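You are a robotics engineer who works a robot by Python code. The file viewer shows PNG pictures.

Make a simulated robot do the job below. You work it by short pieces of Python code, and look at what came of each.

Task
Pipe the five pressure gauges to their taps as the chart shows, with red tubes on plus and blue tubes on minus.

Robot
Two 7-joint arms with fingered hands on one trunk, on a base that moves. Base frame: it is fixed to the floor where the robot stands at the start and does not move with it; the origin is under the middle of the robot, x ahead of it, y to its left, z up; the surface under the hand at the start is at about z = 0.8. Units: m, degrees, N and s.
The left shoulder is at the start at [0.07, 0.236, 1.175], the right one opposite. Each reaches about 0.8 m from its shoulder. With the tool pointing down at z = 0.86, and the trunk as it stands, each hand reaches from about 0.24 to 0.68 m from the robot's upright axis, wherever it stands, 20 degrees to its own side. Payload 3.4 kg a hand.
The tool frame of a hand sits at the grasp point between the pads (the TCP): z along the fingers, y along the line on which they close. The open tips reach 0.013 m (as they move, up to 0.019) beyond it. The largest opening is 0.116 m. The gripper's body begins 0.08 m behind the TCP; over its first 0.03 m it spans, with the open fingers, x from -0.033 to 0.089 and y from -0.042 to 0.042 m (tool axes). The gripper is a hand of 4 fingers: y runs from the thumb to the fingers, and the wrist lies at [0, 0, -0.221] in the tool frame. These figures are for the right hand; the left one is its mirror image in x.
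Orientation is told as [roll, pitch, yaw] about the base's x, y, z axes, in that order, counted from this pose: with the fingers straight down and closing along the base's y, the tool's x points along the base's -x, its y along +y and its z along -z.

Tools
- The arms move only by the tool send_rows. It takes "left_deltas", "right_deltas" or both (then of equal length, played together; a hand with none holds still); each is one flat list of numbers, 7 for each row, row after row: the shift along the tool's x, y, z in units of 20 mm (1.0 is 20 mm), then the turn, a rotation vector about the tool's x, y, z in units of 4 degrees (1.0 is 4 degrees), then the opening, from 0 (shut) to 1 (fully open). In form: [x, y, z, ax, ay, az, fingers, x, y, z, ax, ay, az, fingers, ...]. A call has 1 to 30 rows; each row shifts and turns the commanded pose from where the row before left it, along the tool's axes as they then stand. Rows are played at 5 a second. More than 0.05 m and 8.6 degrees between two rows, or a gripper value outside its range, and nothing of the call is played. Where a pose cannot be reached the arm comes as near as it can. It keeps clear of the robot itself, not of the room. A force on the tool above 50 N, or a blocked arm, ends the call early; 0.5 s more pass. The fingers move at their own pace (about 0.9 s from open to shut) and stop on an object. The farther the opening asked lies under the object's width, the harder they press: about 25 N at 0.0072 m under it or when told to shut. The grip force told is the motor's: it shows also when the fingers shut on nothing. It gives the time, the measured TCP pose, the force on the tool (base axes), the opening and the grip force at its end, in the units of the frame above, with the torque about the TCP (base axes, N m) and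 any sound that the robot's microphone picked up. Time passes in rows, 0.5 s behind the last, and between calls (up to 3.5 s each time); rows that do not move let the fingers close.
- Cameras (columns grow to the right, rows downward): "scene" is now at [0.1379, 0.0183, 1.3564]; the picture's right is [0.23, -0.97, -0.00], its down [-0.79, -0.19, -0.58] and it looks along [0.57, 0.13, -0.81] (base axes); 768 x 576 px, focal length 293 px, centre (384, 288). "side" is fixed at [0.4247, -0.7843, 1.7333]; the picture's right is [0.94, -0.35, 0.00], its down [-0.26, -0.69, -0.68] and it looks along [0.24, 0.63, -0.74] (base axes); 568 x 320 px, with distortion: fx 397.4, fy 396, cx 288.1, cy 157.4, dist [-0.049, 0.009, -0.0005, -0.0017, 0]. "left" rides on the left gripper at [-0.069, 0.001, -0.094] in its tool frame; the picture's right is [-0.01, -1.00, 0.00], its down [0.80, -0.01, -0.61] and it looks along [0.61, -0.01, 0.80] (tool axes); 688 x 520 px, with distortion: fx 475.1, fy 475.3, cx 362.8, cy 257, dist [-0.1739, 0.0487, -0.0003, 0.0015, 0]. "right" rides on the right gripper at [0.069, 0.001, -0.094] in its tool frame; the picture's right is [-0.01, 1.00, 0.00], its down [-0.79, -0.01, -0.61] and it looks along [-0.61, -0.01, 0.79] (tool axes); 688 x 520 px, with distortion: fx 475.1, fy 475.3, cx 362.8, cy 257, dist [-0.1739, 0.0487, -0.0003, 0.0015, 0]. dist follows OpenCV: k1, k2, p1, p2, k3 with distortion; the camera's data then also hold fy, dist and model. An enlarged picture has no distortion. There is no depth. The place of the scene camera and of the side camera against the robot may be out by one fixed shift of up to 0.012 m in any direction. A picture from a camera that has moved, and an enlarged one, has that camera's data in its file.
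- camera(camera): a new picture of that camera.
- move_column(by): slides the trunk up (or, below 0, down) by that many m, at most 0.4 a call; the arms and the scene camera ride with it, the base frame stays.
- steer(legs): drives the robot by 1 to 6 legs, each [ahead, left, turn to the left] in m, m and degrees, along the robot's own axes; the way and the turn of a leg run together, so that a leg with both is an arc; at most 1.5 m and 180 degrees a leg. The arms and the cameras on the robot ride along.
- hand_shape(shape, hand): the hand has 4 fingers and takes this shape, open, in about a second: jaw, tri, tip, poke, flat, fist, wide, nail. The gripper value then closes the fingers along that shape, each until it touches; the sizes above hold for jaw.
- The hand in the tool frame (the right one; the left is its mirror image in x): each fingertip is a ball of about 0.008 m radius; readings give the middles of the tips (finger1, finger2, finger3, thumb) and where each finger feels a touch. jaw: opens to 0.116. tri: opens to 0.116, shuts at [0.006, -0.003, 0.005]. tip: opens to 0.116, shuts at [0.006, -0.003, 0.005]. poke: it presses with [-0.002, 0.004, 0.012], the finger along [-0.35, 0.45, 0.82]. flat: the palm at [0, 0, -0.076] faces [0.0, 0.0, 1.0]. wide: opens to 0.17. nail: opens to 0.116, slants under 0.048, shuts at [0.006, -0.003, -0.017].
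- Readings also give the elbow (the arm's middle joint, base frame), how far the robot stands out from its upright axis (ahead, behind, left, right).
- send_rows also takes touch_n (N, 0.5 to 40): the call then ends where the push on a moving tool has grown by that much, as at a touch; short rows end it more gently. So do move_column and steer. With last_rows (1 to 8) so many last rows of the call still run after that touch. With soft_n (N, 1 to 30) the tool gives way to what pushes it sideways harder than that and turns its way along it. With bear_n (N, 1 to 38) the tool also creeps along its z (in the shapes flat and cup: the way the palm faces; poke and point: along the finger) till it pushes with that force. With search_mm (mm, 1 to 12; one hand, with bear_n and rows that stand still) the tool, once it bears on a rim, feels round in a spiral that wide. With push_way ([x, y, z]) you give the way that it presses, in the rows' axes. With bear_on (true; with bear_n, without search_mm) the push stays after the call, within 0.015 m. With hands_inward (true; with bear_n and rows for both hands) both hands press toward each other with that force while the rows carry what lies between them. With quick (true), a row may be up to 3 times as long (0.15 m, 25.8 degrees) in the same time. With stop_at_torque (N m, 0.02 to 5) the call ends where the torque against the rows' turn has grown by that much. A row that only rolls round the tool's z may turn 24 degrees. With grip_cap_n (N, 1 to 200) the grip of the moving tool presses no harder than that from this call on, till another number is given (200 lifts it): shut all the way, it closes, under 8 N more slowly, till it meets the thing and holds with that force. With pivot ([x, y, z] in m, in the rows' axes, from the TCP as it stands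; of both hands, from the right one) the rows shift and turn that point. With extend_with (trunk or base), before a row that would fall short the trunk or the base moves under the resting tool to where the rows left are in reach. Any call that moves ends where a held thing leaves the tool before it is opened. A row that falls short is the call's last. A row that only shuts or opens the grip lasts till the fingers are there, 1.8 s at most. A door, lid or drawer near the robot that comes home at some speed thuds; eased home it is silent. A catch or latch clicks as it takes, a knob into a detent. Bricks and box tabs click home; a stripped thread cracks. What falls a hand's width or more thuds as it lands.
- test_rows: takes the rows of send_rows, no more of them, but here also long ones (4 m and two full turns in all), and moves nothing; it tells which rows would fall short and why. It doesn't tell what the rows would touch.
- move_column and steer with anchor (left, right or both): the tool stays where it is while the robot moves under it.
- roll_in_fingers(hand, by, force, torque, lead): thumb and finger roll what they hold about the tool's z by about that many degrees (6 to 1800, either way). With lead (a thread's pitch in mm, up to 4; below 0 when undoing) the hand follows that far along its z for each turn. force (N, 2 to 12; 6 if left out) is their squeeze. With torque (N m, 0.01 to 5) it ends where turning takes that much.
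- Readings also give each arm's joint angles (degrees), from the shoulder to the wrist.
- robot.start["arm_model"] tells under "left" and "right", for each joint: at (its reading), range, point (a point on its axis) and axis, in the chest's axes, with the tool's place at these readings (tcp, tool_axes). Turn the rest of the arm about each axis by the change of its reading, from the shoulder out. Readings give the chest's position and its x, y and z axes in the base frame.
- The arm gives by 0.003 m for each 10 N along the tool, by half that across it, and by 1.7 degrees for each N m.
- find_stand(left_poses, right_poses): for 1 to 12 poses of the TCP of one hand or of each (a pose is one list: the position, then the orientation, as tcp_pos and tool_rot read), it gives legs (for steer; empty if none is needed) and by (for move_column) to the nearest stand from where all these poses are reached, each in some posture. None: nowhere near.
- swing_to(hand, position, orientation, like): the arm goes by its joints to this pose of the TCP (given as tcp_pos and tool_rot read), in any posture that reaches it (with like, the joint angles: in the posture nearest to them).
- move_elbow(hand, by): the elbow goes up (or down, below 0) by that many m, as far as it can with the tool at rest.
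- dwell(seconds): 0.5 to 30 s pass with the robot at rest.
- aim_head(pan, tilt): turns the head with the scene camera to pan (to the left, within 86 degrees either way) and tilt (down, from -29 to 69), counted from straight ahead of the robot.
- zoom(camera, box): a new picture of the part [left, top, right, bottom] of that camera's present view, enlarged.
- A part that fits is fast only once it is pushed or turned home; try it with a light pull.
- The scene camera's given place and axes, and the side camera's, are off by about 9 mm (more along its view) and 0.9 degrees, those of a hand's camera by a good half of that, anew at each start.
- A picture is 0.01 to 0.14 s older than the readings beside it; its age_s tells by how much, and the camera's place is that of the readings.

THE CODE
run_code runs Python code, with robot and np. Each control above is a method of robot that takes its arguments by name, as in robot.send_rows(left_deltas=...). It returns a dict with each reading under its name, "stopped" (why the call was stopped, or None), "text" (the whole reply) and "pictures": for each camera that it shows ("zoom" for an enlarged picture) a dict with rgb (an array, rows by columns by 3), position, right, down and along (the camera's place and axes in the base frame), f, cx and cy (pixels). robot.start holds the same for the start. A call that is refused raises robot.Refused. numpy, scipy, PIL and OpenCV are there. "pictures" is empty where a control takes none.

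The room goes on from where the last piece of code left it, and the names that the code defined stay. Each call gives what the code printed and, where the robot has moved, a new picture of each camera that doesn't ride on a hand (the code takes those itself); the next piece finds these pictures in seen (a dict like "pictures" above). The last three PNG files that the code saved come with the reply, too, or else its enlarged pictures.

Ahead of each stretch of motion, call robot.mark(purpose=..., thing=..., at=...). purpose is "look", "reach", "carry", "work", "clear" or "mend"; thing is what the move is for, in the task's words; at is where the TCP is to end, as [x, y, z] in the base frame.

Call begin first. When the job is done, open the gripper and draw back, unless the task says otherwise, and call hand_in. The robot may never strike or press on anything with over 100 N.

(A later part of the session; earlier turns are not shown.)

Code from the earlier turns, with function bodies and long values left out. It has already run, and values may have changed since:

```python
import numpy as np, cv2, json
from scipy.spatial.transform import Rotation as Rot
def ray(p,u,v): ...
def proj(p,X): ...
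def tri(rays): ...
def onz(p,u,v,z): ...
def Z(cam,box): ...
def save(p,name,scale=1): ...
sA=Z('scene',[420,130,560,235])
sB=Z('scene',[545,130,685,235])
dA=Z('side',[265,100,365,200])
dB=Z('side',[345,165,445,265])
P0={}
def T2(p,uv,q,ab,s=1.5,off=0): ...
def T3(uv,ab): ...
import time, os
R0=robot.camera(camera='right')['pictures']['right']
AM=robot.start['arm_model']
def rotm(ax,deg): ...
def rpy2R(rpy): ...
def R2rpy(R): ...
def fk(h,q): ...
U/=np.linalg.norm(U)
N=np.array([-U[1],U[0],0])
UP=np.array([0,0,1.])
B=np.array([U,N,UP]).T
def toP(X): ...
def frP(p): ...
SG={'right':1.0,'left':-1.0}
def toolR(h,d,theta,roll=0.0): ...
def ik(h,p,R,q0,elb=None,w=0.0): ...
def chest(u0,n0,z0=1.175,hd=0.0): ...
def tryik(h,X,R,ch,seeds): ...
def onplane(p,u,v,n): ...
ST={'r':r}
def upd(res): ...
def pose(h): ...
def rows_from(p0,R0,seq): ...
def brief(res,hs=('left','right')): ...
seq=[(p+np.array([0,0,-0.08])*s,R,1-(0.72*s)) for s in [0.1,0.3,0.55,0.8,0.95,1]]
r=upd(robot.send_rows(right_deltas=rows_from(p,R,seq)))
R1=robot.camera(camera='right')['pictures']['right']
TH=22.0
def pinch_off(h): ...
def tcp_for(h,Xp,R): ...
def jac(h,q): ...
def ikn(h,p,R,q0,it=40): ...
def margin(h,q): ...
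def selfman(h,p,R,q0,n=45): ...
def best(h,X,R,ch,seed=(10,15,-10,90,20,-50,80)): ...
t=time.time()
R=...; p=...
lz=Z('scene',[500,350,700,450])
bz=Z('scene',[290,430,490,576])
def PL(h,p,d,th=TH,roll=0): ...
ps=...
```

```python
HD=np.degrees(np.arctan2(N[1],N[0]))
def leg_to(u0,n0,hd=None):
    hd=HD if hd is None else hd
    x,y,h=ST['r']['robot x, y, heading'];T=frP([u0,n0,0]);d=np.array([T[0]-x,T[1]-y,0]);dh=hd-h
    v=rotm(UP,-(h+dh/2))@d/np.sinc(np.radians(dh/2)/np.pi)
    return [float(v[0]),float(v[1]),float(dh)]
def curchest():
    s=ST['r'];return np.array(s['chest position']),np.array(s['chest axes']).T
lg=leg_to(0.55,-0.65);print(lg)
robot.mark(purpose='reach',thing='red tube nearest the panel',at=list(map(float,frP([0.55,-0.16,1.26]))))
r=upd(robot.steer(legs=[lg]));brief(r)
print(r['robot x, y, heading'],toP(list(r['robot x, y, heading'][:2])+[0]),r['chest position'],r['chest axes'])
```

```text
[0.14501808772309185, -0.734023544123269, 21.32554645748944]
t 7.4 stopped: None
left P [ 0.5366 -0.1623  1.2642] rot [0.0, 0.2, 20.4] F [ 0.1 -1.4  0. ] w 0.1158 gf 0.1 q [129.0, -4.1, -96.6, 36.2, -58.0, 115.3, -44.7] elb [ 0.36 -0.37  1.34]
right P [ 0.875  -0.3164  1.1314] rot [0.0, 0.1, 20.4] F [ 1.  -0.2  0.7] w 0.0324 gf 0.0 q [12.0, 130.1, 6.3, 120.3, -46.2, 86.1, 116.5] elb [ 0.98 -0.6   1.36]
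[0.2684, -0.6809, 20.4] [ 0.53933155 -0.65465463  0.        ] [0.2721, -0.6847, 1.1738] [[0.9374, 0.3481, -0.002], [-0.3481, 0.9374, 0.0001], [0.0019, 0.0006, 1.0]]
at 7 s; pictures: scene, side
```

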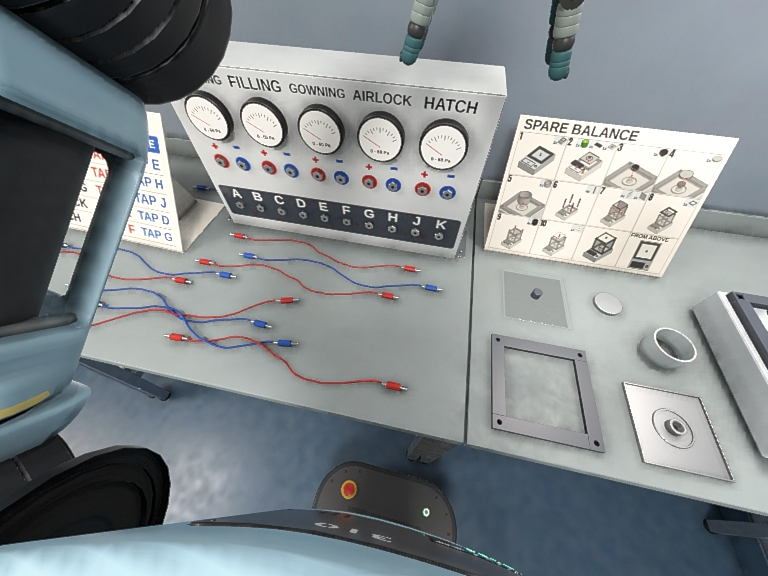

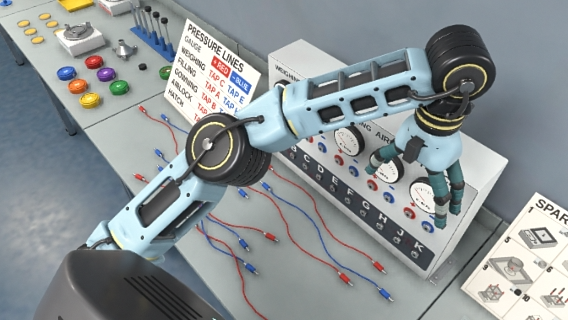

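```python
from scipy import ndimage as ndi
TAPS='ABCDEFGHJK';GP=['W+','W-','F+','F-','G+','G-','A+','A-','H+','H-']
PORT={k:np.array(P0[k]) for k in P0}
def circ(X,rad,n=24):
    a=np.linspace(0,2*np.pi,n,endpoint=False);return np.asarray(X)+rad*(np.outer(np.cos(a),U)+np.outer(np.sin(a),UP))
def find_hole(p,X,win_m=0.014,shift=(0,0)):
    g=np.asarray(p['rgb']).astype(float);gray=g.min(2);H,W=gray.shape
    c=proj(p,X);dist=(np.asarray(X)-p['position'])@p['along'];s=p['f']/dist;w=int(win_m*s)+1
    oin=np.vstack([proj(p,circ(X,0.0008,6)),proj(p,circ(X,0.002,12))])-c;oout=proj(p,circ(X,0.0052))-c
    c=c+np.array(shift)
    if not(8<c[0]<W-8 and 8<c[1]<H-8): return None
    xs=np.arange(int(c[0])-w,int(c[0])+w+1);ys=np.arange(int(c[1])-w,int(c[1])+w+1);XX,YY=np.meshgrid(xs,ys)
    sm=lambda o,im:np.array([ndi.map_coordinates(im,[YY+b,XX+a],order=1,cval=np.nan) for a,b in o])
    I=sm(oin,g.mean(2));Oo=sm(oout,gray)
    sc_=np.nan_to_num(np.percentile(Oo,10,axis=0)-np.percentile(I,80,axis=0),nan=-99)
    i=np.unravel_index(sc_.argmax(),sc_.shape);c0=np.array([XX[i],YY[i]],float)
    if sc_[i]<12: return None
    lo=np.median(I[:,i[0],i[1]]);hi=np.median(sm(oout,g.mean(2))[:,i[0],i[1]])
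    for it in range(3):
        m=np.zeros((H,W),np.uint8);cv2.fillPoly(m,[np.round((oout+c0)*16).astype(np.int32)],1,shift=4)
        yy,xx=np.nonzero(m);wt=np.clip((hi*0.8+lo*0.2-g[yy,xx].mean(1))/((hi-lo)*0.6),0,1)
        c0=np.array([(xx*wt).sum(),(yy*wt).sum()])/wt.sum()
    area=wt.sum()/cv2.contourArea(oout.astype(np.float32))
    return c0,float(sc_[i]),float(np.sqrt(area)*0.0104)
OBS=[]  # (camera, picture meta, key, u, v)
def meta(p): return {k:v for k,v in p.items() if k!='rgb'}
def harvest(cam,p,keys=None,draw=None,win=0.014,add=True,pp=None):
    im=np.asarray(p['rgb']).copy();got={}
    for k in (keys or PORT):
        if (PORT[k]-p['position'])@p['along']<0.03: continue
        sh=(0,0) if pp is None else proj(pp,PORT[k])-proj(p,PORT[k])
        f=find_hole(p,PORT[k],win,sh)
        if f is None: continue
        got[k]=f
        cv2.drawMarker(im,tuple(int(round(x)) for x in f[0]),(0,255,0),cv2.MARKER_CROSS,7,1);cv2.putText(im,k,(int(f[0][0])+10,int(f[0][1])+22),0,0.45,(255,255,0),1)
        if add: OBS.append((cam,meta(p),k,f[0][0],f[0][1]))
    if draw: save(im,draw)
    return got,im
ims=[]
for cam,p in [('scene',sA),('scene',sB),('side',dA),('side',dB)]:
    g_,im=harvest(cam,p);ims.append(cv2.resize(im,(768,int(768*im.shape[0]/im.shape[1]))));print({k:(round(v[1]),round(v[2]*1000,1)) for k,v in g_.items()})
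save(np.hstack([np.vstack([ims[0],ims[2]]),np.vstack([ims[1],ims[3]])]),'a.png')
ims=[]
for box in ([205,135,345,240],[325,150,465,255]):
    p=Z('scene',box);g_,im=harvest('scene',p);ims.append(im);print({k:(round(v[1]),round(v[2]*1000,1)) for k,v in g_.items()})
save(np.hstack(ims),'b.png')
hid=Z('scene',[170,160,240,213]);save(hid,'c.png')
```

```text
{'W+': (81, 7.0), 'W-': (77, 7.0), 'F+': (79, 7.0), 'F-': (80, 6.9), 'G+': (82, 6.9), 'A': (78, 6.9), 'B': (77, 6.9), 'C': (78, 6.9), 'D': (81, 6.7), 'E': (80, 6.7), 'F': (81, 6.8)}
{'G+': (82, 6.9), 'F': (80, 6.7), 'G-': (82, 6.8), 'A+': (79, 6.8), 'A-': (76, 6.8), 'H+': (85, 6.7), 'H-': (73, 6.8), 'G': (82, 6.8), 'H': (82, 6.8), 'J': (81, 6.8), 'K': (79, 6.7)}
{'W+': (65, 6.9), 'W-': (64, 6.9), 'F+': (73, 6.8), 'F-': (68, 6.7), 'G+': (71, 6.7), 'A': (52, 6.6), 'B': (56, 6.7), 'C': (62, 6.7), 'D': (59, 6.5), 'E': (69, 6.7), 'G-': (77, 6.7), 'A+': (78, 6.8)}
{'D': (68, 6.8), 'E': (64, 6.5), 'F': (68, 6.4), 'G-': (79, 6.7), 'A+': (73, 6.7), 'A-': (78, 6.8), 'H+': (84, 6.7), 'H-': (84, 6.8), 'G': (70, 6.7), 'H': (76, 6.8), 'J': (82, 6.8), 'K': (82, 6.9)}
{'W+': (76, 6.9), 'W-': (76, 7.0), 'F+': (80, 6.9), 'F-': (78, 7.0), 'G+': (78, 7.2), 'A': (77, 6.9), 'B': (81, 6.8), 'C': (78, 6.9), 'D': (79, 7.0), 'E': (78, 6.9), 'G-': (77, 7.2)}
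{'F': (79, 7.0), 'G-': (76, 7.2), 'A+': (80, 7.1), 'A-': (82, 7.0), 'H+': (83, 7.1), 'H-': (83, 7.1), 'G': (79, 7.0), 'H': (83, 7.0), 'J': (84, 7.0), 'K': (85, 7.1)}
at 7 s; pictures: a.png, b.png, c.png
```

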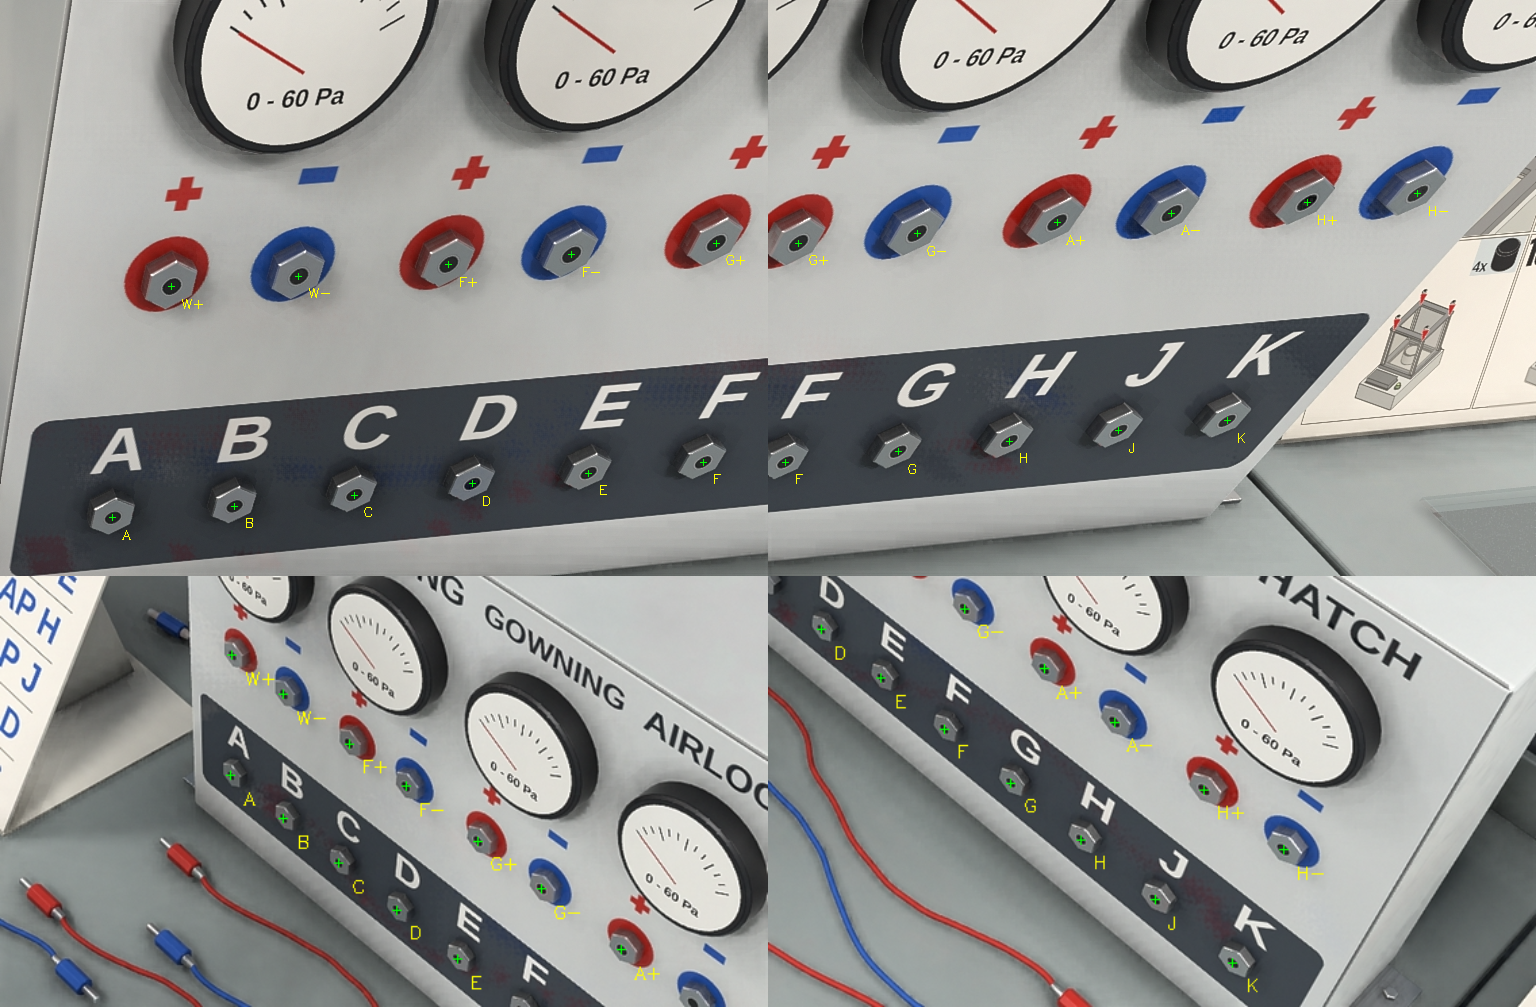

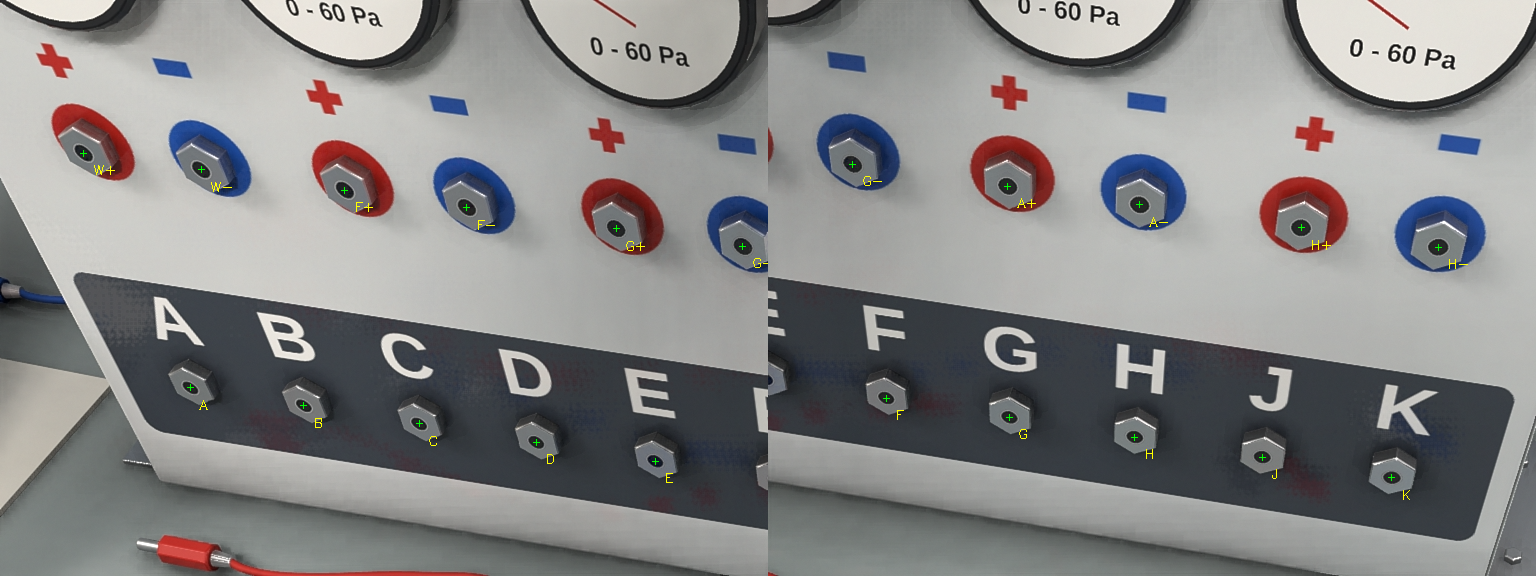

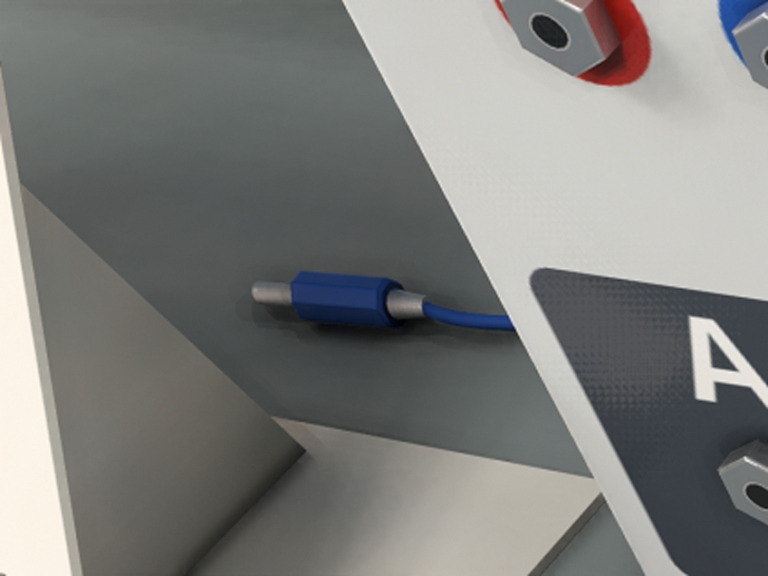

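```python
ims=[]
for p in (R0,R1):
    g_,im=harvest('right',p,keys=[k for k in PORT if k in ('K','J','H','G','F','E','H-','H+','A-','A+','G-')],win=0.016);ims.append(im);print({k:(round(v[1]),round(v[2]*1000,1)) for k,v in g_.items()})
R2=robot.camera(camera='right')['pictures']['right']
g_,im=harvest('right',R2,keys=['K','J','H','G','F'],add=False);ims.append(im)
save(np.hstack(ims),'a.png')
ch=curchest();q0=np.array(ST['r']['left_joint angles'])
def simswing(h,q0,q1,ch):
    for s in np.linspace(0,1,11):
        p,R,pts,_=fk(h,q0+(np.array(q1)-q0)*s);W=lambda x:toP(ch[0]+ch[1]@x).round(2)
        print(round(s,1),'tcp',W(p),'wr',W(pts[5]),'el',W(pts[3]))
print('fkerr',ch[0]+ch[1]@fk('left',q0)[0]-pose('left')[0])
dh=rotm(UP,25)@U
Rh=toolR('left',dh,28);Xh=frP([0.42,-0.22,0.98])
b=best('left',Xh,Rh,ch);print(b)
simswing('left',q0,b[1],ch)
```

```text
{'E': (31, 6.6), 'F': (24, 6.5), 'G-': (41, 6.5), 'A+': (38, 6.3), 'A-': (39, 6.6), 'H+': (33, 6.6), 'H-': (40, 6.9), 'G': (25, 6.6), 'H': (24, 6.6), 'J': (26, 6.5), 'K': (27, 6.9)}
{'E': (47, 6.6), 'F': (36, 6.5), 'G-': (47, 6.4), 'A+': (53, 6.4), 'A-': (51, 6.6), 'G': (47, 6.7), 'H': (37, 6.5), 'J': (26, 6.5), 'K': (35, 6.7)}
fkerr [-0.00415596 -0.00195462 -0.00033226]
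(15, [70, 83, -88, 129, 118, -22, 42], [0.04, -0.52, 1.15])
0.0 tcp [ 0.54 -0.17  1.26] wr [ 0.54 -0.17  1.49] el [ 0.36 -0.37  1.34]
0.1 tcp [ 0.58 -0.17  1.24] wr [ 0.5  -0.13  1.44] el [ 0.32 -0.35  1.32]
0.2 tcp [ 0.61 -0.19  1.25] wr [ 0.46 -0.11  1.39] el [ 0.28 -0.34  1.3 ]
0.3 tcp [ 0.62 -0.19  1.28] wr [ 0.42 -0.1   1.34] el [ 0.24 -0.33  1.27]
0.4 tcp [ 0.6  -0.16  1.31] wr [ 0.39 -0.1   1.29] el [ 0.2  -0.34  1.24]
0.5 tcp [ 0.56 -0.11  1.31] wr [ 0.35 -0.12  1.24] el [ 0.16 -0.35  1.21]
0.6 tcp [ 0.51 -0.07  1.28] wr [ 0.32 -0.14  1.19] el [ 0.13 -0.37  1.19]
0.7 tcp [ 0.46 -0.04  1.21] wr [ 0.29 -0.17  1.15] el [ 0.1  -0.4   1.17]
0.8 tcp [ 0.43 -0.06  1.12] wr [ 0.27 -0.21  1.12] el [ 0.07 -0.44  1.15]
0.9 tcp [ 0.42 -0.12  1.03] wr [ 0.25 -0.25  1.1 ] el [ 0.05 -0.48  1.15]
1.0 tcp [ 0.42 -0.22  0.98] wr [ 0.24 -0.3   1.08] el [ 0.04 -0.52  1.15]
at 7 s; pictures: none, as the robot has not moved
```

```python
def handpts(h):
    s=SG[h];P=[[x*s,y,z] for x in(-0.027,0.027) for y in(-0.07,0.07) for z in(0.01,-0.03)]+[[0.089*s,y,z] for y in(-0.02,0.02) for z in (-0.08,-0.11)]+[[-0.058*s,0,-0.11],[-0.058*s,0,-0.15]]+[[x,y,-0.22] for x in(-0.055,0.055) for y in(-0.055,0.055)]
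    return np.array(P)
def boxdist(P,lo,hi):
    return np.linalg.norm(np.maximum(np.maximum(np.array(lo)-P,P-np.array(hi)),0),axis=-1)
def clear_q(h,q,ch):
    p,R,pts,_=fk(h,q);P=toP(ch[0]+(p+handpts(h)@R.T)@ch[1].T)
    arm=toP(ch[0]+np.linspace(pts[3],pts[5],6)@ch[1].T)
    d=min(boxdist(P,[0,-0.02,0.8],[0.6,0.12,1.167]).min(),boxdist(arm,[0,-0.02,0.8],[0.6,0.12,1.167]).min()-0.055)
    dt=min(boxdist(P,[-2,-0.42,0.7],[2,0.3,0.8]).min(),boxdist(arm,[-2,-0.42,0.7],[2,0.3,0.8]).min()-0.055)
    return d,dt
def swingclear(h,q0,q1,ch):
    return np.min([clear_q(h,q0+(np.array(q1)-q0)*s,ch) for s in np.linspace(0,1,21)],axis=0)
for X,yaw,th in [([0.42,-0.22,0.98],25,28),([0.40,-0.25,1.0],45,28),([0.36,-0.27,1.02],40,35)]:
    Rh=toolR('left',rotm(UP,yaw)@U,th);Xh=frP(X)
    qs=selfman('left',ch[1].T@(Xh-ch[0]),ch[1].T@Rh,(10,15,-10,90,20,-50,80),25)
    print(X,yaw)
    for q in qs[::3]:
        if margin('left',q)>8: print('  ',q.round(0),round(margin('left',q)),swingclear('left',q0,q,ch).round(3),toP(ch[0]+ch[1]@fk('left',q)[2][3]).round(2))
```

```text
[0.42, -0.22, 0.98] 25
   [ -3.  39.   1. 129.  82. -67.  54.] 15 [0.    0.113] [ 0.13 -0.56  0.96]
   [ -2.  25.   6. 129.  75. -79.  51.] 15 [0.    0.092] [ 0.19 -0.56  0.93]
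   [  0.  11.  11. 129.  68. -92.  47.] 15 [0.   0.08] [ 0.25 -0.55  0.91]
   [   3.   -2.   15.  129.   60. -103.   41.] 12 [0.    0.077] [ 0.31 -0.54  0.9 ]
   [ -3.  49.  -2. 129.  87. -58.  55.] 15 [0.    0.131] [ 0.1  -0.56  0.99]
   [ -1.  62.  -9. 129.  94. -46.  54.] 15 [0.    0.151] [ 0.07 -0.55  1.04]
   [  6.  73. -19. 129. 101. -36.  52.] 15 [0.    0.151] [ 0.05 -0.54  1.09]
   [ 18.  79. -33. 129. 107. -30.  50.] 15 [0.    0.151] [ 0.04 -0.53  1.11]
   [ 32.  81. -48. 129. 111. -27.  47.] 15 [0.    0.151] [ 0.04 -0.53  1.13]
   [ 46.  83. -63. 129. 114. -25.  46.] 15 [0.    0.151] [ 0.04 -0.52  1.14]
   [ 60.  83. -78. 129. 117. -23.  44.] 15 [0.    0.151] [ 0.04 -0.52  1.15]
   [ 74.  83. -93. 129. 119. -22.  42.] 15 [0.    0.151] [ 0.04 -0.52  1.16]
[0.4, -0.25, 1.0] 45
[0.36, -0.27, 1.02] 40
at 7 s; pictures: none, as the robot has not moved
```

```python
res_=[]
for X in [[u,n,z] for u in (0.2,0.3,0.4) for n in (-0.25,-0.33) for z in (0.93,1.02)]:
  for yaw,th in [(0,35),(20,45),(0,60)]:
    Rh=toolR('left',rotm(UP,yaw)@U,th);Xh=frP(X)
    qs=selfman('left',ch[1].T@(Xh-ch[0]),ch[1].T@Rh,(0,45,0,110,90,-60,40),12)
    for q in qs[::4]:
        if margin('left',q)>10: res_.append((swingclear('left',q0,q,ch).round(3).tolist(),X,yaw,th,q.round(0).tolist()))
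res_.sort(key=lambda x:-x[0][0])
for x in res_[:14]: print(x)
```

```text
([0.005, 0.194], [0.4, -0.25, 1.02], 20, 45, [60.0, 84.0, -59.0, 133.0, 107.0, -52.0, 64.0])
([0.003, 0.134], [0.4, -0.25, 1.02], 20, 45, [14.0, 41.0, 1.0, 133.0, 82.0, -92.0, 67.0])
([0.002, 0.194], [0.4, -0.25, 1.02], 20, 45, [41.0, 81.0, -39.0, 133.0, 105.0, -55.0, 65.0])
([0.0, 0.078], [0.2, -0.25, 0.93], 20, 45, [-11.0, 45.0, 29.0, 108.0, 93.0, -96.0, 25.0])
([0.0, 0.079], [0.2, -0.25, 0.93], 0, 60, [12.0, 89.0, -21.0, 104.0, 117.0, -75.0, 10.0])
([0.0, 0.085], [0.2, -0.25, 0.93], 0, 60, [32.0, 90.0, -41.0, 104.0, 117.0, -75.0, 10.0])
([0.0, 0.155], [0.2, -0.25, 1.02], 20, 45, [-16.0, 62.0, 36.0, 111.0, 109.0, -92.0, 34.0])
([0.0, 0.167], [0.2, -0.25, 1.02], 0, 60, [11.0, 75.0, 5.0, 105.0, 109.0, -100.0, 23.0])
([0.0, 0.161], [0.2, -0.25, 1.02], 0, 60, [3.0, 89.0, 4.0, 105.0, 120.0, -88.0, 17.0])
([0.0, 0.048], [0.2, -0.33, 0.93], 20, 45, [-45.0, 47.0, 49.0, 121.0, 106.0, -86.0, 21.0])
([0.0, 0.072], [0.2, -0.33, 0.93], 20, 45, [-28.0, 36.0, 46.0, 121.0, 95.0, -101.0, 23.0])
([0.0, 0.062], [0.2, -0.33, 0.93], 0, 60, [-33.0, 59.0, 40.0, 121.0, 98.0, -98.0, 16.0])
([0.0, 0.12], [0.2, -0.33, 1.02], 20, 45, [-34.0, 50.0, 58.0, 124.0, 112.0, -98.0, 34.0])
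([0.0, 0.119], [0.2, -0.33, 1.02], 20, 45, [-55.0, 56.0, 68.0, 124.0, 119.0, -87.0, 29.0])
at 7 s; pictures: none, as the robot has not moved
```

```python
Rh=toolR('left',rotm(UP,20)@U,26);Xh=frP([0.43,-0.17,0.93])
qs=selfman('left',ch[1].T@(Xh-ch[0]),ch[1].T@Rh,(0,45,0,110,90,-60,40),12)
for q in qs[::3]: print(q.round(0),round(margin('left',q)),toP(ch[0]+ch[1]@fk('left',q)[2][3]).round(2))
q1=min(qs,key=lambda q:abs(q[1]-42))
rng=np.random.default_rng(0);cand=[]
for i in range(250):
    qm=(q0+q1)/2+rng.normal(size=7)*[25,15,20,0,20,15,10];qm[3]=rng.uniform(95,130)
    c_=np.minimum(swingclear('left',q0,qm,ch),swingclear('left',qm,q1,ch))
    L=np.abs(qm-q0).max()+np.abs(q1-qm).max()+0.2*(np.abs(qm-q0).sum()+np.abs(q1-qm).sum())
    if c_[0]>0.07 and c_[1]>0.08: cand.append((round(L),c_.round(3).tolist(),qm.round(0).tolist()))
cand.sort()
for c_ in cand[:5]: print(c_)
qm=np.array(cand[0][2]);simswing('left',q0,qm,ch);simswing('left',qm,q1,ch)
```

```text
[  8.  39. -12. 110.  89. -62.  38.] 34 [ 0.14 -0.52  0.96]
[  6.  27.  -3. 110.  81. -73.  37.] 34 [ 0.19 -0.52  0.93]
[  7.  14.   4. 110.  72. -84.  34.] 31 [ 0.24 -0.52  0.91]
[  8.   1.  12. 110.  63. -95.  29.] 20 [ 0.3  -0.51  0.91]
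[  12.  -10.   20.  110.   52. -105.   23.] 10 [ 0.35 -0.5   0.91]
[ 13.  50. -22. 110.  98. -51.  37.] 34 [ 0.11 -0.51  1.  ]
[ 21.  58. -35. 110. 107. -43.  34.] 34 [ 0.08 -0.5   1.04]
[ 31.  64. -48. 110. 115. -36.  30.] 34 [ 0.07 -0.49  1.06]
[ 43.  67. -62. 110. 123. -32.  26.] 34 [ 0.07 -0.48  1.09]
Traceback (most recent call last):
  File "code22", line 14, in <module>
    qm=np.array(cand[0][2]);simswing('left',q0,qm,ch);simswing('left',qm,q1,ch)
                ~~~~^^^
IndexError: list index out of range
at 7 s; pictures: none, as the robot has not moved
```

```python
print(clear_q('left',q0,ch),clear_q('left',q1,ch))
for qm in ([70,40,-50,125,0,50,-10],[50,55,-30,120,30,40,0],[60,50,-20,120,20,60,0],[40,60,-20,115,50,20,10]):
    qm=np.array(qm,float);print(qm,swingclear('left',q0,qm,ch).round(3),swingclear('left',qm,q1,ch).round(3))
    print([np.round(clear_q('left',q0+(qm-q0)*s,ch)[0],2).item() for s in np.linspace(0,1,11)],[np.round(clear_q('left',qm+(q1-qm)*s,ch)[0],2).item() for s in np.linspace(0,1,11)])
```

```text
(np.float64(0.14693755357567984), np.float64(0.453763751816453)) (np.float64(0.07715230584687388), np.float64(0.10134123488034619))
[ 70.  40. -50. 125.   0.  50. -10.] [0.119 0.259] [0.    0.101]
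[0.15, 0.14, 0.12, 0.12, 0.14, 0.16, 0.17, 0.18, 0.2, 0.21, 0.24] [0.24, 0.22, 0.2, 0.17, 0.13, 0.05, 0.03, 0.0, 0.0, 0.03, 0.08]
[ 50.  55. -30. 120.  30.  40.   0.] [0.114 0.229] [0.    0.101]
[0.15, 0.13, 0.11, 0.12, 0.13, 0.13, 0.12, 0.12, 0.13, 0.16, 0.19] [0.19, 0.17, 0.15, 0.1, 0.04, 0.01, 0.02, 0.0, 0.0, 0.04, 0.08]
[ 60.  50. -20. 120.  20.  60.   0.] [0.137 0.25 ] [0.    0.101]
[0.15, 0.15, 0.14, 0.15, 0.17, 0.18, 0.19, 0.2, 0.21, 0.23, 0.26] [0.26, 0.23, 0.21, 0.17, 0.14, 0.09, 0.01, 0.02, 0.0, 0.02, 0.08]
[ 40.  60. -20. 115.  50.  20.  10.] [0.084 0.224] [0.    0.101]
[0.15, 0.13, 0.11, 0.12, 0.11, 0.1, 0.09, 0.08, 0.11, 0.13, 0.15] [0.15, 0.13, 0.07, 0.02, 0.0, 0.02, 0.0, 0.0, 0.01, 0.04, 0.08]
at 7 s; pictures: none, as the robot has not moved
```

```python
for qm,q1 in [([50,55,-10,125,20,60,0],[-5,55,5,130,90,-70,50]),([40,55,0,125,20,60,0],[-12,55,15,128,95,-75,45]),([30,60,10,120,30,60,0],[-15,60,18,125,100,-75,40]),([30,60,10,120,30,60,0],[-5,50,10,125,90,-75,45])]:
    qm=np.array(qm,float);q1=np.array(q1,float);print(qm,q1,swingclear('left',q0,qm,ch).round(3),swingclear('left',qm,q1,ch).round(3))
    p,R,_,_=fk('left',q1);print('  end',toP(ch[0]+ch[1]@p).round(2),'z',(B.T@ch[1]@R[:,2]).round(2),'cam',(B.T@ch[1]@-R[:,0]).round(2))
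qm=np.array([30,60,10,120,30,60,0.]);q1=np.array([-5,50,10,125,90,-75,45.])
simswing('left',q0,qm,ch);simswing('left',qm,q1,ch)
```

```text
[ 50.  55. -10. 125.  20.  60.   0.] [ -5.  55.   5. 130.  90. -70.  50.] [0.133 0.237] [0.048 0.137]
  end [ 0.37 -0.24  0.97] z [ 0.71  0.27 -0.65] cam [0.63 0.17 0.76]
[ 40.  55.   0. 125.  20.  60.   0.] [-12.  55.  15. 128.  95. -75.  45.] [0.129 0.218] [0.047 0.138]
  end [ 0.34 -0.25  0.97] z [ 0.7   0.25 -0.67] cam [0.64 0.19 0.74]
[ 30.  60.  10. 120.  30.  60.   0.] [-15.  60.  18. 125. 100. -75.  40.] [0.125 0.214] [0.04  0.136]
  end [ 0.31 -0.26  0.96] z [ 0.69  0.22 -0.69] cam [0.67 0.18 0.72]
[ 30.  60.  10. 120.  30.  60.   0.] [ -5.  50.  10. 125.  90. -75.  45.] [0.125 0.214] [0.032 0.136]
  end [ 0.34 -0.23  0.97] z [ 0.71  0.31 -0.63] cam [0.61 0.18 0.77]
0.0 tcp [ 0.54 -0.17  1.26] wr [ 0.54 -0.17  1.49] el [ 0.36 -0.37  1.34]
0.1 tcp [ 0.58 -0.19  1.23] wr [ 0.52 -0.14  1.44] el [ 0.33 -0.34  1.31]
0.2 tcp [ 0.6  -0.22  1.24] wr [ 0.49 -0.12  1.4 ] el [ 0.3  -0.32  1.27]
0.3 tcp [ 0.59 -0.25  1.27] wr [ 0.45 -0.11  1.37] el [ 0.27 -0.31  1.23]
0.4 tcp [ 0.56 -0.26  1.31] wr [ 0.4  -0.11  1.35] el [ 0.23 -0.32  1.19]
0.5 tcp [ 0.5  -0.27  1.35] wr [ 0.34 -0.12  1.33] el [ 0.2  -0.33  1.15]
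0.6 tcp [ 0.43 -0.28  1.39] wr [ 0.28 -0.14  1.31] el [ 0.17 -0.35  1.11]
0.7 tcp [ 0.37 -0.3   1.41] wr [ 0.23 -0.17  1.29] el [ 0.14 -0.38  1.09]
0.8 tcp [ 0.32 -0.33  1.43] wr [ 0.19 -0.21  1.29] el [ 0.11 -0.41  1.07]
0.9 tcp [ 0.29 -0.36  1.44] wr [ 0.16 -0.26  1.29] el [ 0.09 -0.45  1.07]
1.0 tcp [ 0.28 -0.4   1.46] wr [ 0.16 -0.3   1.3 ] el [ 0.07 -0.49  1.07]
0.0 tcp [ 0.28 -0.4   1.46] wr [ 0.16 -0.3   1.3 ] el [ 0.07 -0.49  1.07]
0.1 tcp [ 0.27 -0.34  1.47] wr [ 0.16 -0.3   1.28] el [ 0.07 -0.49  1.06]
0.2 tcp [ 0.26 -0.27  1.46] wr [ 0.16 -0.29  1.26] el [ 0.07 -0.5   1.05]
0.3 tcp [ 0.25 -0.21  1.43] wr [ 0.17 -0.29  1.24] el [ 0.08 -0.5   1.05]
0.4 tcp [ 0.25 -0.15  1.38] wr [ 0.17 -0.28  1.22] el [ 0.08 -0.51  1.04]
0.5 tcp [ 0.26 -0.11  1.31] wr [ 0.17 -0.28  1.2 ] el [ 0.08 -0.52  1.03]
0.6 tcp [ 0.27 -0.09  1.23] wr [ 0.18 -0.28  1.18] el [ 0.08 -0.52  1.02]
0.7 tcp [ 0.29 -0.09  1.15] wr [ 0.18 -0.28  1.16] el [ 0.09 -0.53  1.02]
0.8 tcp [ 0.31 -0.12  1.08] wr [ 0.18 -0.29  1.15] el [ 0.09 -0.54  1.01]
0.9 tcp [ 0.33 -0.16  1.02] wr [ 0.18 -0.29  1.13] el [ 0.09 -0.55  1.  ]
1.0 tcp [ 0.34 -0.23  0.97] wr [ 0.19 -0.29  1.11] el [ 0.1  -0.56  1.  ]
at 7 s; pictures: none, as the robot has not moved
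```

```python
def clear_q(h,q,ch):
    p,R,pts,_=fk(h,q);P=toP(ch[0]+(p+handpts(h)@R.T)@ch[1].T)
    arm=toP(ch[0]+np.linspace(pts[3],pts[5],6)@ch[1].T)
    bx=[([0,-0.02,0.8],[0.6,0.12,1.167]),([-0.5,-0.135,0.8],[-0.055,0.05,0.89]),([-0.5,-0.085,0.8],[-0.055,0.05,0.98]),([-0.5,-0.035,0.8],[-0.055,0.03,1.07]),([-3,0.265,0.8],[3,0.5,3])]
    d=min(min(boxdist(P,*b).min(),boxdist(arm,*b).min()-0.055) for b in bx)
    dt=min(boxdist(P,[-2,-0.42,0.7],[2,0.3,0.8]).min(),boxdist(arm,[-2,-0.42,0.7],[2,0.3,0.8]).min()-0.055)
    return d,dt
cand=[]
for i in range(900):
    q1=np.array([rng.uniform(-45,20),rng.uniform(10,75),rng.uniform(-10,60),rng.uniform(95,134),rng.uniform(0,110),rng.uniform(-45,-25),rng.uniform(20,100)])
    c0=clear_q('left',q1,ch)
    if c0[0]<0.08 or c0[1]<0.1: continue
    c_=swingclear('left',q0,q1,ch)
    p,R,pts_,_=fk('left',q1);X=toP(ch[0]+ch[1]@p)
    if c_[0]>0.055 and c_[1]>0.09: cand.append((round(float(np.linalg.norm(X-[0.43,-0.17,0.93])),2),c_.round(3).tolist(),q1.round(0).tolist(),X.round(2).tolist(),(B.T@ch[1]@R[:,2]).round(2).tolist(),(B.T@ch[1]@-R[:,0]).round(2).tolist()))
cand.sort()
for c_ in cand[:12]: print(c_)
```

```text
(0.37, [0.099, 0.18], [2.0, 63.0, 35.0, 133.0, 107.0, -45.0, 40.0], [0.33, -0.21, 1.28], [0.73, 0.68, 0.01], [0.43, -0.48, 0.76])
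(0.38, [0.073, 0.212], [16.0, 70.0, 12.0, 123.0, 88.0, -30.0, 99.0], [0.29, -0.11, 1.28], [0.55, 0.83, 0.05], [-0.16, 0.05, 0.99])
(0.39, [0.086, 0.106], [8.0, 29.0, 24.0, 133.0, 49.0, -38.0, 64.0], [0.22, -0.12, 1.25], [0.19, 0.93, 0.31], [0.31, -0.35, 0.88])
(0.39, [0.092, 0.195], [15.0, 62.0, 21.0, 124.0, 79.0, -44.0, 78.0], [0.25, -0.12, 1.28], [0.45, 0.89, 0.0], [0.25, -0.13, 0.96])
(0.41, [0.076, 0.184], [12.0, 60.0, 21.0, 121.0, 74.0, -37.0, 64.0], [0.22, -0.1, 1.28], [0.38, 0.92, 0.11], [0.39, -0.26, 0.88])
(0.41, [0.082, 0.108], [18.0, 26.0, 18.0, 121.0, 78.0, -31.0, 87.0], [0.25, -0.1, 1.29], [0.37, 0.79, 0.48], [-0.58, -0.2, 0.79])
(0.42, [0.056, 0.164], [16.0, 49.0, 22.0, 112.0, 100.0, -40.0, 38.0], [0.21, -0.1, 1.28], [0.53, 0.81, 0.23], [0.2, -0.39, 0.9])
(0.42, [0.084, 0.129], [12.0, 38.0, 25.0, 127.0, 98.0, -32.0, 66.0], [0.26, -0.16, 1.32], [0.52, 0.7, 0.48], [-0.36, -0.33, 0.87])
(0.42, [0.101, 0.184], [16.0, 57.0, 26.0, 124.0, 108.0, -45.0, 81.0], [0.29, -0.18, 1.32], [0.72, 0.68, 0.18], [-0.22, -0.02, 0.98])
(0.44, [0.064, 0.107], [-7.0, 33.0, 43.0, 133.0, 83.0, -27.0, 65.0], [0.16, -0.19, 1.28], [0.21, 0.87, 0.45], [-0.07, -0.44, 0.89])
(0.45, [0.073, 0.114], [9.0, 32.0, 28.0, 124.0, 51.0, -29.0, 74.0], [0.14, -0.11, 1.27], [0.06, 0.91, 0.4], [0.11, -0.41, 0.91])
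(0.45, [0.086, 0.138], [10.0, 42.0, 28.0, 123.0, 67.0, -28.0, 37.0], [0.17, -0.12, 1.3], [0.24, 0.89, 0.4], [0.61, -0.46, 0.65])
at 7 s; pictures: none, as the robot has not moved
```

```python
q1=np.array([2,60,32,131,105,-58,42.])
print(swingclear('left',q0,q1,ch))
p,R,_,_=fk('left',q1);X=ch[0]+ch[1]@p;Rw=ch[1]@R;print(toP(X).round(3),B.T@Rw[:,2])
if swingclear('left',q0,q1,ch)[0]>0.07:
    robot.mark(purpose='reach',thing='red tube nearest the panel',at=X.tolist())
    r=upd(robot.swing_to(hand='left',position=X.tolist(),orientation=R2rpy(Rw).tolist(),like=q1.tolist()));brief(r)
    Lp=robot.camera(camera='left')['pictures']['left'];save(Lp,'a.png')
```

```text
[0.08221023 0.17191525]
[ 0.319 -0.204  1.215] [ 0.7362635   0.64527744 -0.20360648]
t 12.2 stopped: None
left P [ 0.3185 -0.2024  1.2143] rot [69.9, -54.6, -100.7] F [-0.4  0.1 -0.1] w 0.1158 gf 0.0 q [29.1, 131.0, -28.5, 131.5, 38.1, 31.1, 131.9] elb [ 0.09 -0.64  1.33]
right P [ 0.8755 -0.3161  1.1311] rot [0.1, 0.1, 20.4] F [-0.2 -0.  -0.4] w 0.0331 gf 0.1 q [11.6, 130.0, 6.3, 120.1, -46.4, 85.9, 116.4] elb [ 0.99 -0.6   1.35]
at 12 s; pictures: scene, side, a.png
```

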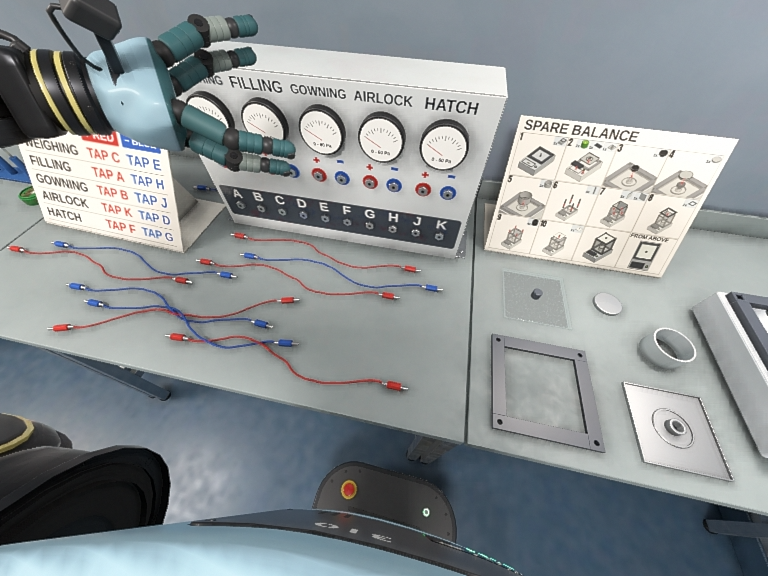

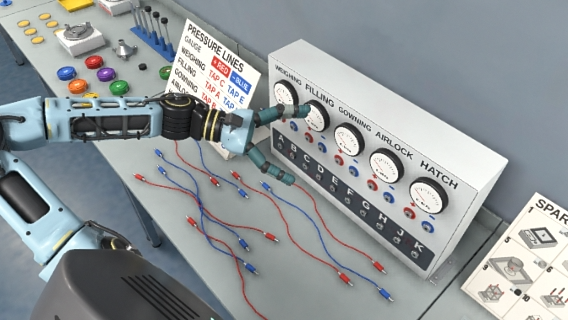

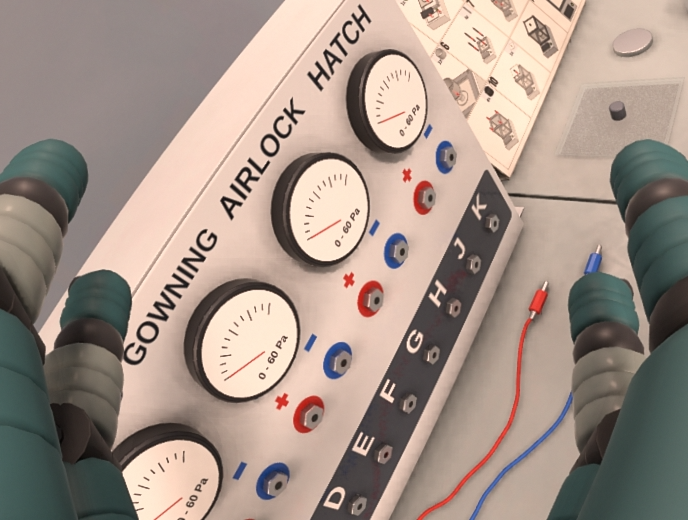

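```python
ims=[]
for box in ([380,120,580,340],[230,310,470,520]):
    p=Z('left',box);g_,im=harvest('left',p,keys=['D','E','F','G','H','J','K','F-','G+','G-','A+','A-','H+','H-']);ims.append(im);print({k:(round(v[1]),round(v[2]*1000,1)) for k,v in g_.items()})
save(np.hstack(ims),'a.png')
ch=curchest()
def allposes(h,X,R,ch,seeds,step=3):
    out=[]
    for s in seeds:
        qs=selfman(h,ch[1].T@(X-ch[0]),ch[1].T@R,s,45)
        for q in qs[::step]:
            for fl in (0,1):
                qq=q.copy()
                if fl: qq[4]+=180;qq[5]*=-1;qq[6]+=180
                qq=(qq+180)%360-180
                if margin(h,qq)>5: out.append((int(qq[5]>0),round(float(toP(ch[0]+ch[1]@fk(h,qq)[2][3])[2]),2),qq.round(0).astype(int).tolist()))
    return sorted(out)
for nm,p,d in [('r1R',[0.48,-0.066,0.808],rotm(UP,8)@U),('F',[0.326,-0.026,0.87],N),('K',[0.546,-0.026,0.87],N),('b3R',[0.276,-0.31,0.808],U)]:
    R=toolR('left',d,TH);print(nm)
    for o in allposes('left',tcp_for('left',frP(p),R),R,ch,[(10,15,-10,90,20,-50,80)],5): print('  ',o)
```

```text
{'H': (60, 7.0), 'J': (62, 7.1), 'K': (61, 7.2), 'A+': (67, 7.2), 'A-': (70, 7.2), 'H+': (68, 7.2), 'H-': (66, 7.2)}
{'D': (62, 7.1), 'E': (61, 7.0), 'F': (61, 7.1), 'G': (63, 7.1), 'F-': (64, 7.5), 'G+': (65, 7.4), 'G-': (67, 7.3)}
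r1R
   (0, 0.98, [38, 6, -4, 45, 76, -80, -4])
   (0, 0.98, [39, -4, 18, 45, 53, -88, -8])
   (0, 0.99, [40, 15, -27, 45, 99, -71, -3])
   (0, 0.99, [44, -12, 41, 45, 31, -94, -14])
   (0, 1.01, [47, 23, -51, 45, 122, -63, -7])
   (0, 1.02, [51, -18, 65, 45, 8, -97, -22])
   (0, 1.03, [55, 27, -74, 45, 145, -58, -13])
   (0, 1.1, [78, -13, 137, 45, -58, -87, -44])
   (1, 0.99, [44, -12, 41, 45, -149, 94, 166])
   (1, 1.06, [64, 27, -96, 45, -12, 55, 159])
   (1, 1.08, [73, 25, -119, 45, 12, 55, 150])
   (1, 1.1, [78, -13, 137, 45, 122, 87, 136])
F
   (0, 0.91, [6, 3, -4, 102, -5, -40, 99])
   (0, 0.92, [7, -15, 9, 102, 0, -40, 73])
   (0, 0.92, [10, 21, -19, 102, -9, -43, 125])
   (0, 0.97, [19, 37, -36, 102, -11, -45, 148])
   (0, 1.11, [74, 51, -107, 102, -9, -52, -163])
   (0, 1.16, [92, 44, -131, 102, -7, -54, -147])
K
   (0, 0.93, [20, -9, -34, 82, -42, -51, 139])
   (0, 0.95, [32, 5, -54, 82, -30, -61, 156])
   (0, 1.12, [82, 9, -118, 82, 10, -69, -155])
   (1, 0.93, [20, -9, -34, 82, 138, 51, -41])
   (1, 0.95, [32, 5, -54, 82, 150, 61, -24])
b3R
   (0, 0.95, [-13, 32, 16, 91, 102, -100, -7])
   (0, 1.0, [-17, 51, 2, 91, 120, -84, -13])
   (0, 1.06, [-13, 68, -16, 91, 139, -72, -23])
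   (0, 1.1, [3, 77, -41, 91, 151, -67, -31])
   (0, 1.11, [24, 80, -66, 91, 159, -65, -36])
   (1, 1.0, [-17, 51, 2, 91, -60, 84, 167])
   (1, 1.06, [-13, 68, -16, 91, -41, 72, 157])
   (1, 1.1, [3, 77, -41, 91, -29, 67, 149])
   (1, 1.11, [24, 80, -66, 91, -21, 65, 144])
   (1, 1.12, [47, 81, -92, 91, -16, 64, 140])
   (1, 1.14, [70, 80, -118, 91, -10, 63, 137])
at 12 s; pictures: a.png
```

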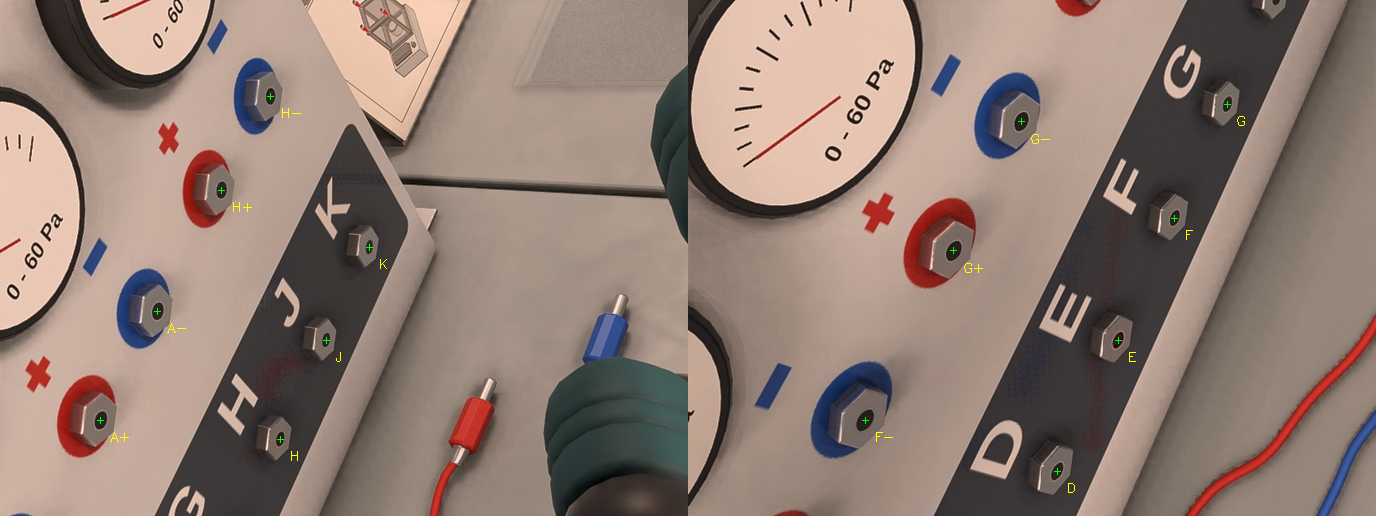

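```python
q0=np.array(ST['r']['left_joint angles'])
def swingdev(h,q0,q1):
    P=np.array([fk(h,q0+(q1-q0)*s)[0] for s in np.linspace(0,1,21)]);a,b=P[0],P[-1];d=(b-a)/np.linalg.norm(b-a)
    t=np.clip((P-a)@d,0,np.linalg.norm(b-a));return round(float(np.linalg.norm(P-a-np.outer(t,d),axis=1).max()),3),round(float(min(a[2],b[2])-P[:,2].min()),3)
for X,yaw,th in [([0.43,-0.17,0.93],20,26),([0.42,-0.2,0.95],20,30),([0.38,-0.22,0.95],20,35)]:
    Rh=toolR('left',rotm(UP,yaw)@U,th);Xh=frP(X)
    qs=selfman('left',ch[1].T@(Xh-ch[0]),ch[1].T@Rh,(0,45,0,110,90,-60,40),12)
    for tq in (30,45,58):
        q1=min(qs,key=lambda q:abs(q[1]-tq));print(X,q1.round(0),swingclear('left',q0,q1,ch).round(3),swingdev('left',q0,q1))
```

```text
[0.43, -0.17, 0.93] [  7.  31.  -6. 110.  83. -69.  37.] [0.005 0.101] (0.14, 0.0)
[0.43, -0.17, 0.93] [ 11.  46. -19. 110.  95. -54.  37.] [0.012 0.101] (0.14, 0.0)
[0.43, -0.17, 0.93] [ 21.  58. -35. 110. 107. -43.  34.] [0.017 0.101] (0.145, 0.0)
[0.42, -0.2, 0.95] [  3.  31.  -1. 119.  80. -76.  44.] [0.025 0.122] (0.121, 0.0)
[0.42, -0.2, 0.95] [  5.  44.  -8. 119.  88. -64.  46.] [0.03  0.122] (0.118, 0.0)
[0.42, -0.2, 0.95] [ 11.  60. -21. 119.  98. -49.  45.] [0.036 0.122] (0.119, 0.0)
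[0.38, -0.22, 0.95] [ -1.  32.   7. 122.  81. -84.  44.] [0.032 0.122] (0.118, 0.0)
[0.38, -0.22, 0.95] [ -2.  46.   2. 122.  89. -71.  45.] [0.037 0.122] (0.113, 0.0)
[0.38, -0.22, 0.95] [ -1.  59.  -5. 122.  97. -59.  45.] [0.042 0.122] (0.11, 0.0)
at 12 s; pictures: none, as the robot has not moved
```

```python
cand=[]
for X in [[u,n,z] for u in (0.30,0.35,0.40) for n in (-0.26,-0.31) for z in (0.94,1.0)]:
  for yaw,th in [(0,30),(15,35),(0,42)]:
    Rh=toolR('left',rotm(UP,yaw)@U,th);Xh=frP(X)
    qs=selfman('left',ch[1].T@(Xh-ch[0]),ch[1].T@Rh,(0,45,0,110,90,-60,40),10)
    if not qs: continue
    q1=min(qs,key=lambda q:abs(q[1]-52))
    if margin('left',q1)>10: cand.append((swingclear('left',q0,q1,ch).round(3).tolist(),X,yaw,th,q1.round(0).tolist(),swingdev('left',q0,q1)))
cand.sort(reverse=True)
for c_ in cand[:10]: print(c_)
```

```text
([0.064, 0.112], [0.35, -0.31, 0.94], 15, 35, [-34.0, 51.0, 24.0, 134.0, 101.0, -68.0, 32.0], (0.108, 0.0))
([0.06, 0.173], [0.4, -0.31, 1.0], 0, 42, [3.0, 51.0, 3.0, 134.0, 99.0, -88.0, 47.0], (0.114, 0.0))
([0.058, 0.172], [0.4, -0.26, 1.0], 15, 35, [-2.0, 54.0, 4.0, 132.0, 97.0, -70.0, 51.0], (0.1, 0.0))
([0.058, 0.113], [0.4, -0.31, 0.94], 0, 42, [-6.0, 52.0, 0.0, 131.0, 95.0, -80.0, 37.0], (0.123, 0.0))
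([0.057, 0.172], [0.3, -0.31, 1.0], 15, 35, [-32.0, 51.0, 40.0, 131.0, 112.0, -80.0, 34.0], (0.111, 0.0))
([0.057, 0.169], [0.4, -0.31, 1.0], 0, 30, [-7.0, 51.0, 9.0, 130.0, 108.0, -80.0, 35.0], (0.12, 0.002))
([0.054, 0.173], [0.35, -0.31, 1.0], 0, 42, [-5.0, 53.0, 15.0, 130.0, 105.0, -91.0, 39.0], (0.118, 0.0))
([0.053, 0.112], [0.4, -0.26, 0.94], 15, 35, [-9.0, 51.0, 1.0, 128.0, 92.0, -66.0, 43.0], (0.108, 0.0))
([0.053, 0.112], [0.3, -0.31, 0.94], 15, 35, [-41.0, 53.0, 34.0, 127.0, 110.0, -71.0, 23.0], (0.121, 0.0))
([0.052, 0.109], [0.4, -0.31, 0.94], 0, 30, [-13.0, 52.0, 3.0, 126.0, 106.0, -73.0, 25.0], (0.132, 0.002))
at 12 s; pictures: none, as the robot has not moved
```

```python
print('earlier swing dev',swingdev('left',np.array([129.0,-4.1,-96.6,36.2,-58.0,115.3,-44.7]),np.array([2,60,32,131,105,-58,42.])))
Rh=toolR('left',rotm(UP,15)@U,35);Xh=frP([0.40,-0.26,1.0])
robot.mark(purpose='reach',thing='red tube nearest the panel',at=Xh.tolist())
r=upd(robot.swing_to(hand='left',position=Xh.tolist(),orientation=R2rpy(Rh).tolist(),like=[-2,54,4,132,97,-70,51]));brief(r)
Lp=robot.camera(camera='left')['pictures']['left'];save(Lp,'a.png')
```

```text
earlier swing dev (0.258, 0.0)
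t 14.5 stopped: None
left P [ 0.4015 -0.2599  0.9997] rot [0.2, -55.3, -53.6] F [ 0.1 -0.2 -0.6] w 0.1158 gf 0.2 q [-3.3, 54.7, 5.2, 132.3, 97.2, -69.6, 51.0] elb [ 0.08 -0.55  1.02]
right P [ 0.8756 -0.3161  1.1311] rot [0.1, 0.1, 20.4] F [-0.5  0.6  0.4] w 0.0331 gf 0.1 q [11.8, 130.0, 6.3, 120.0, -46.3, 86.1, 116.4] elb [ 0.99 -0.6   1.35]
at 14 s; pictures: scene, side, a.png
```

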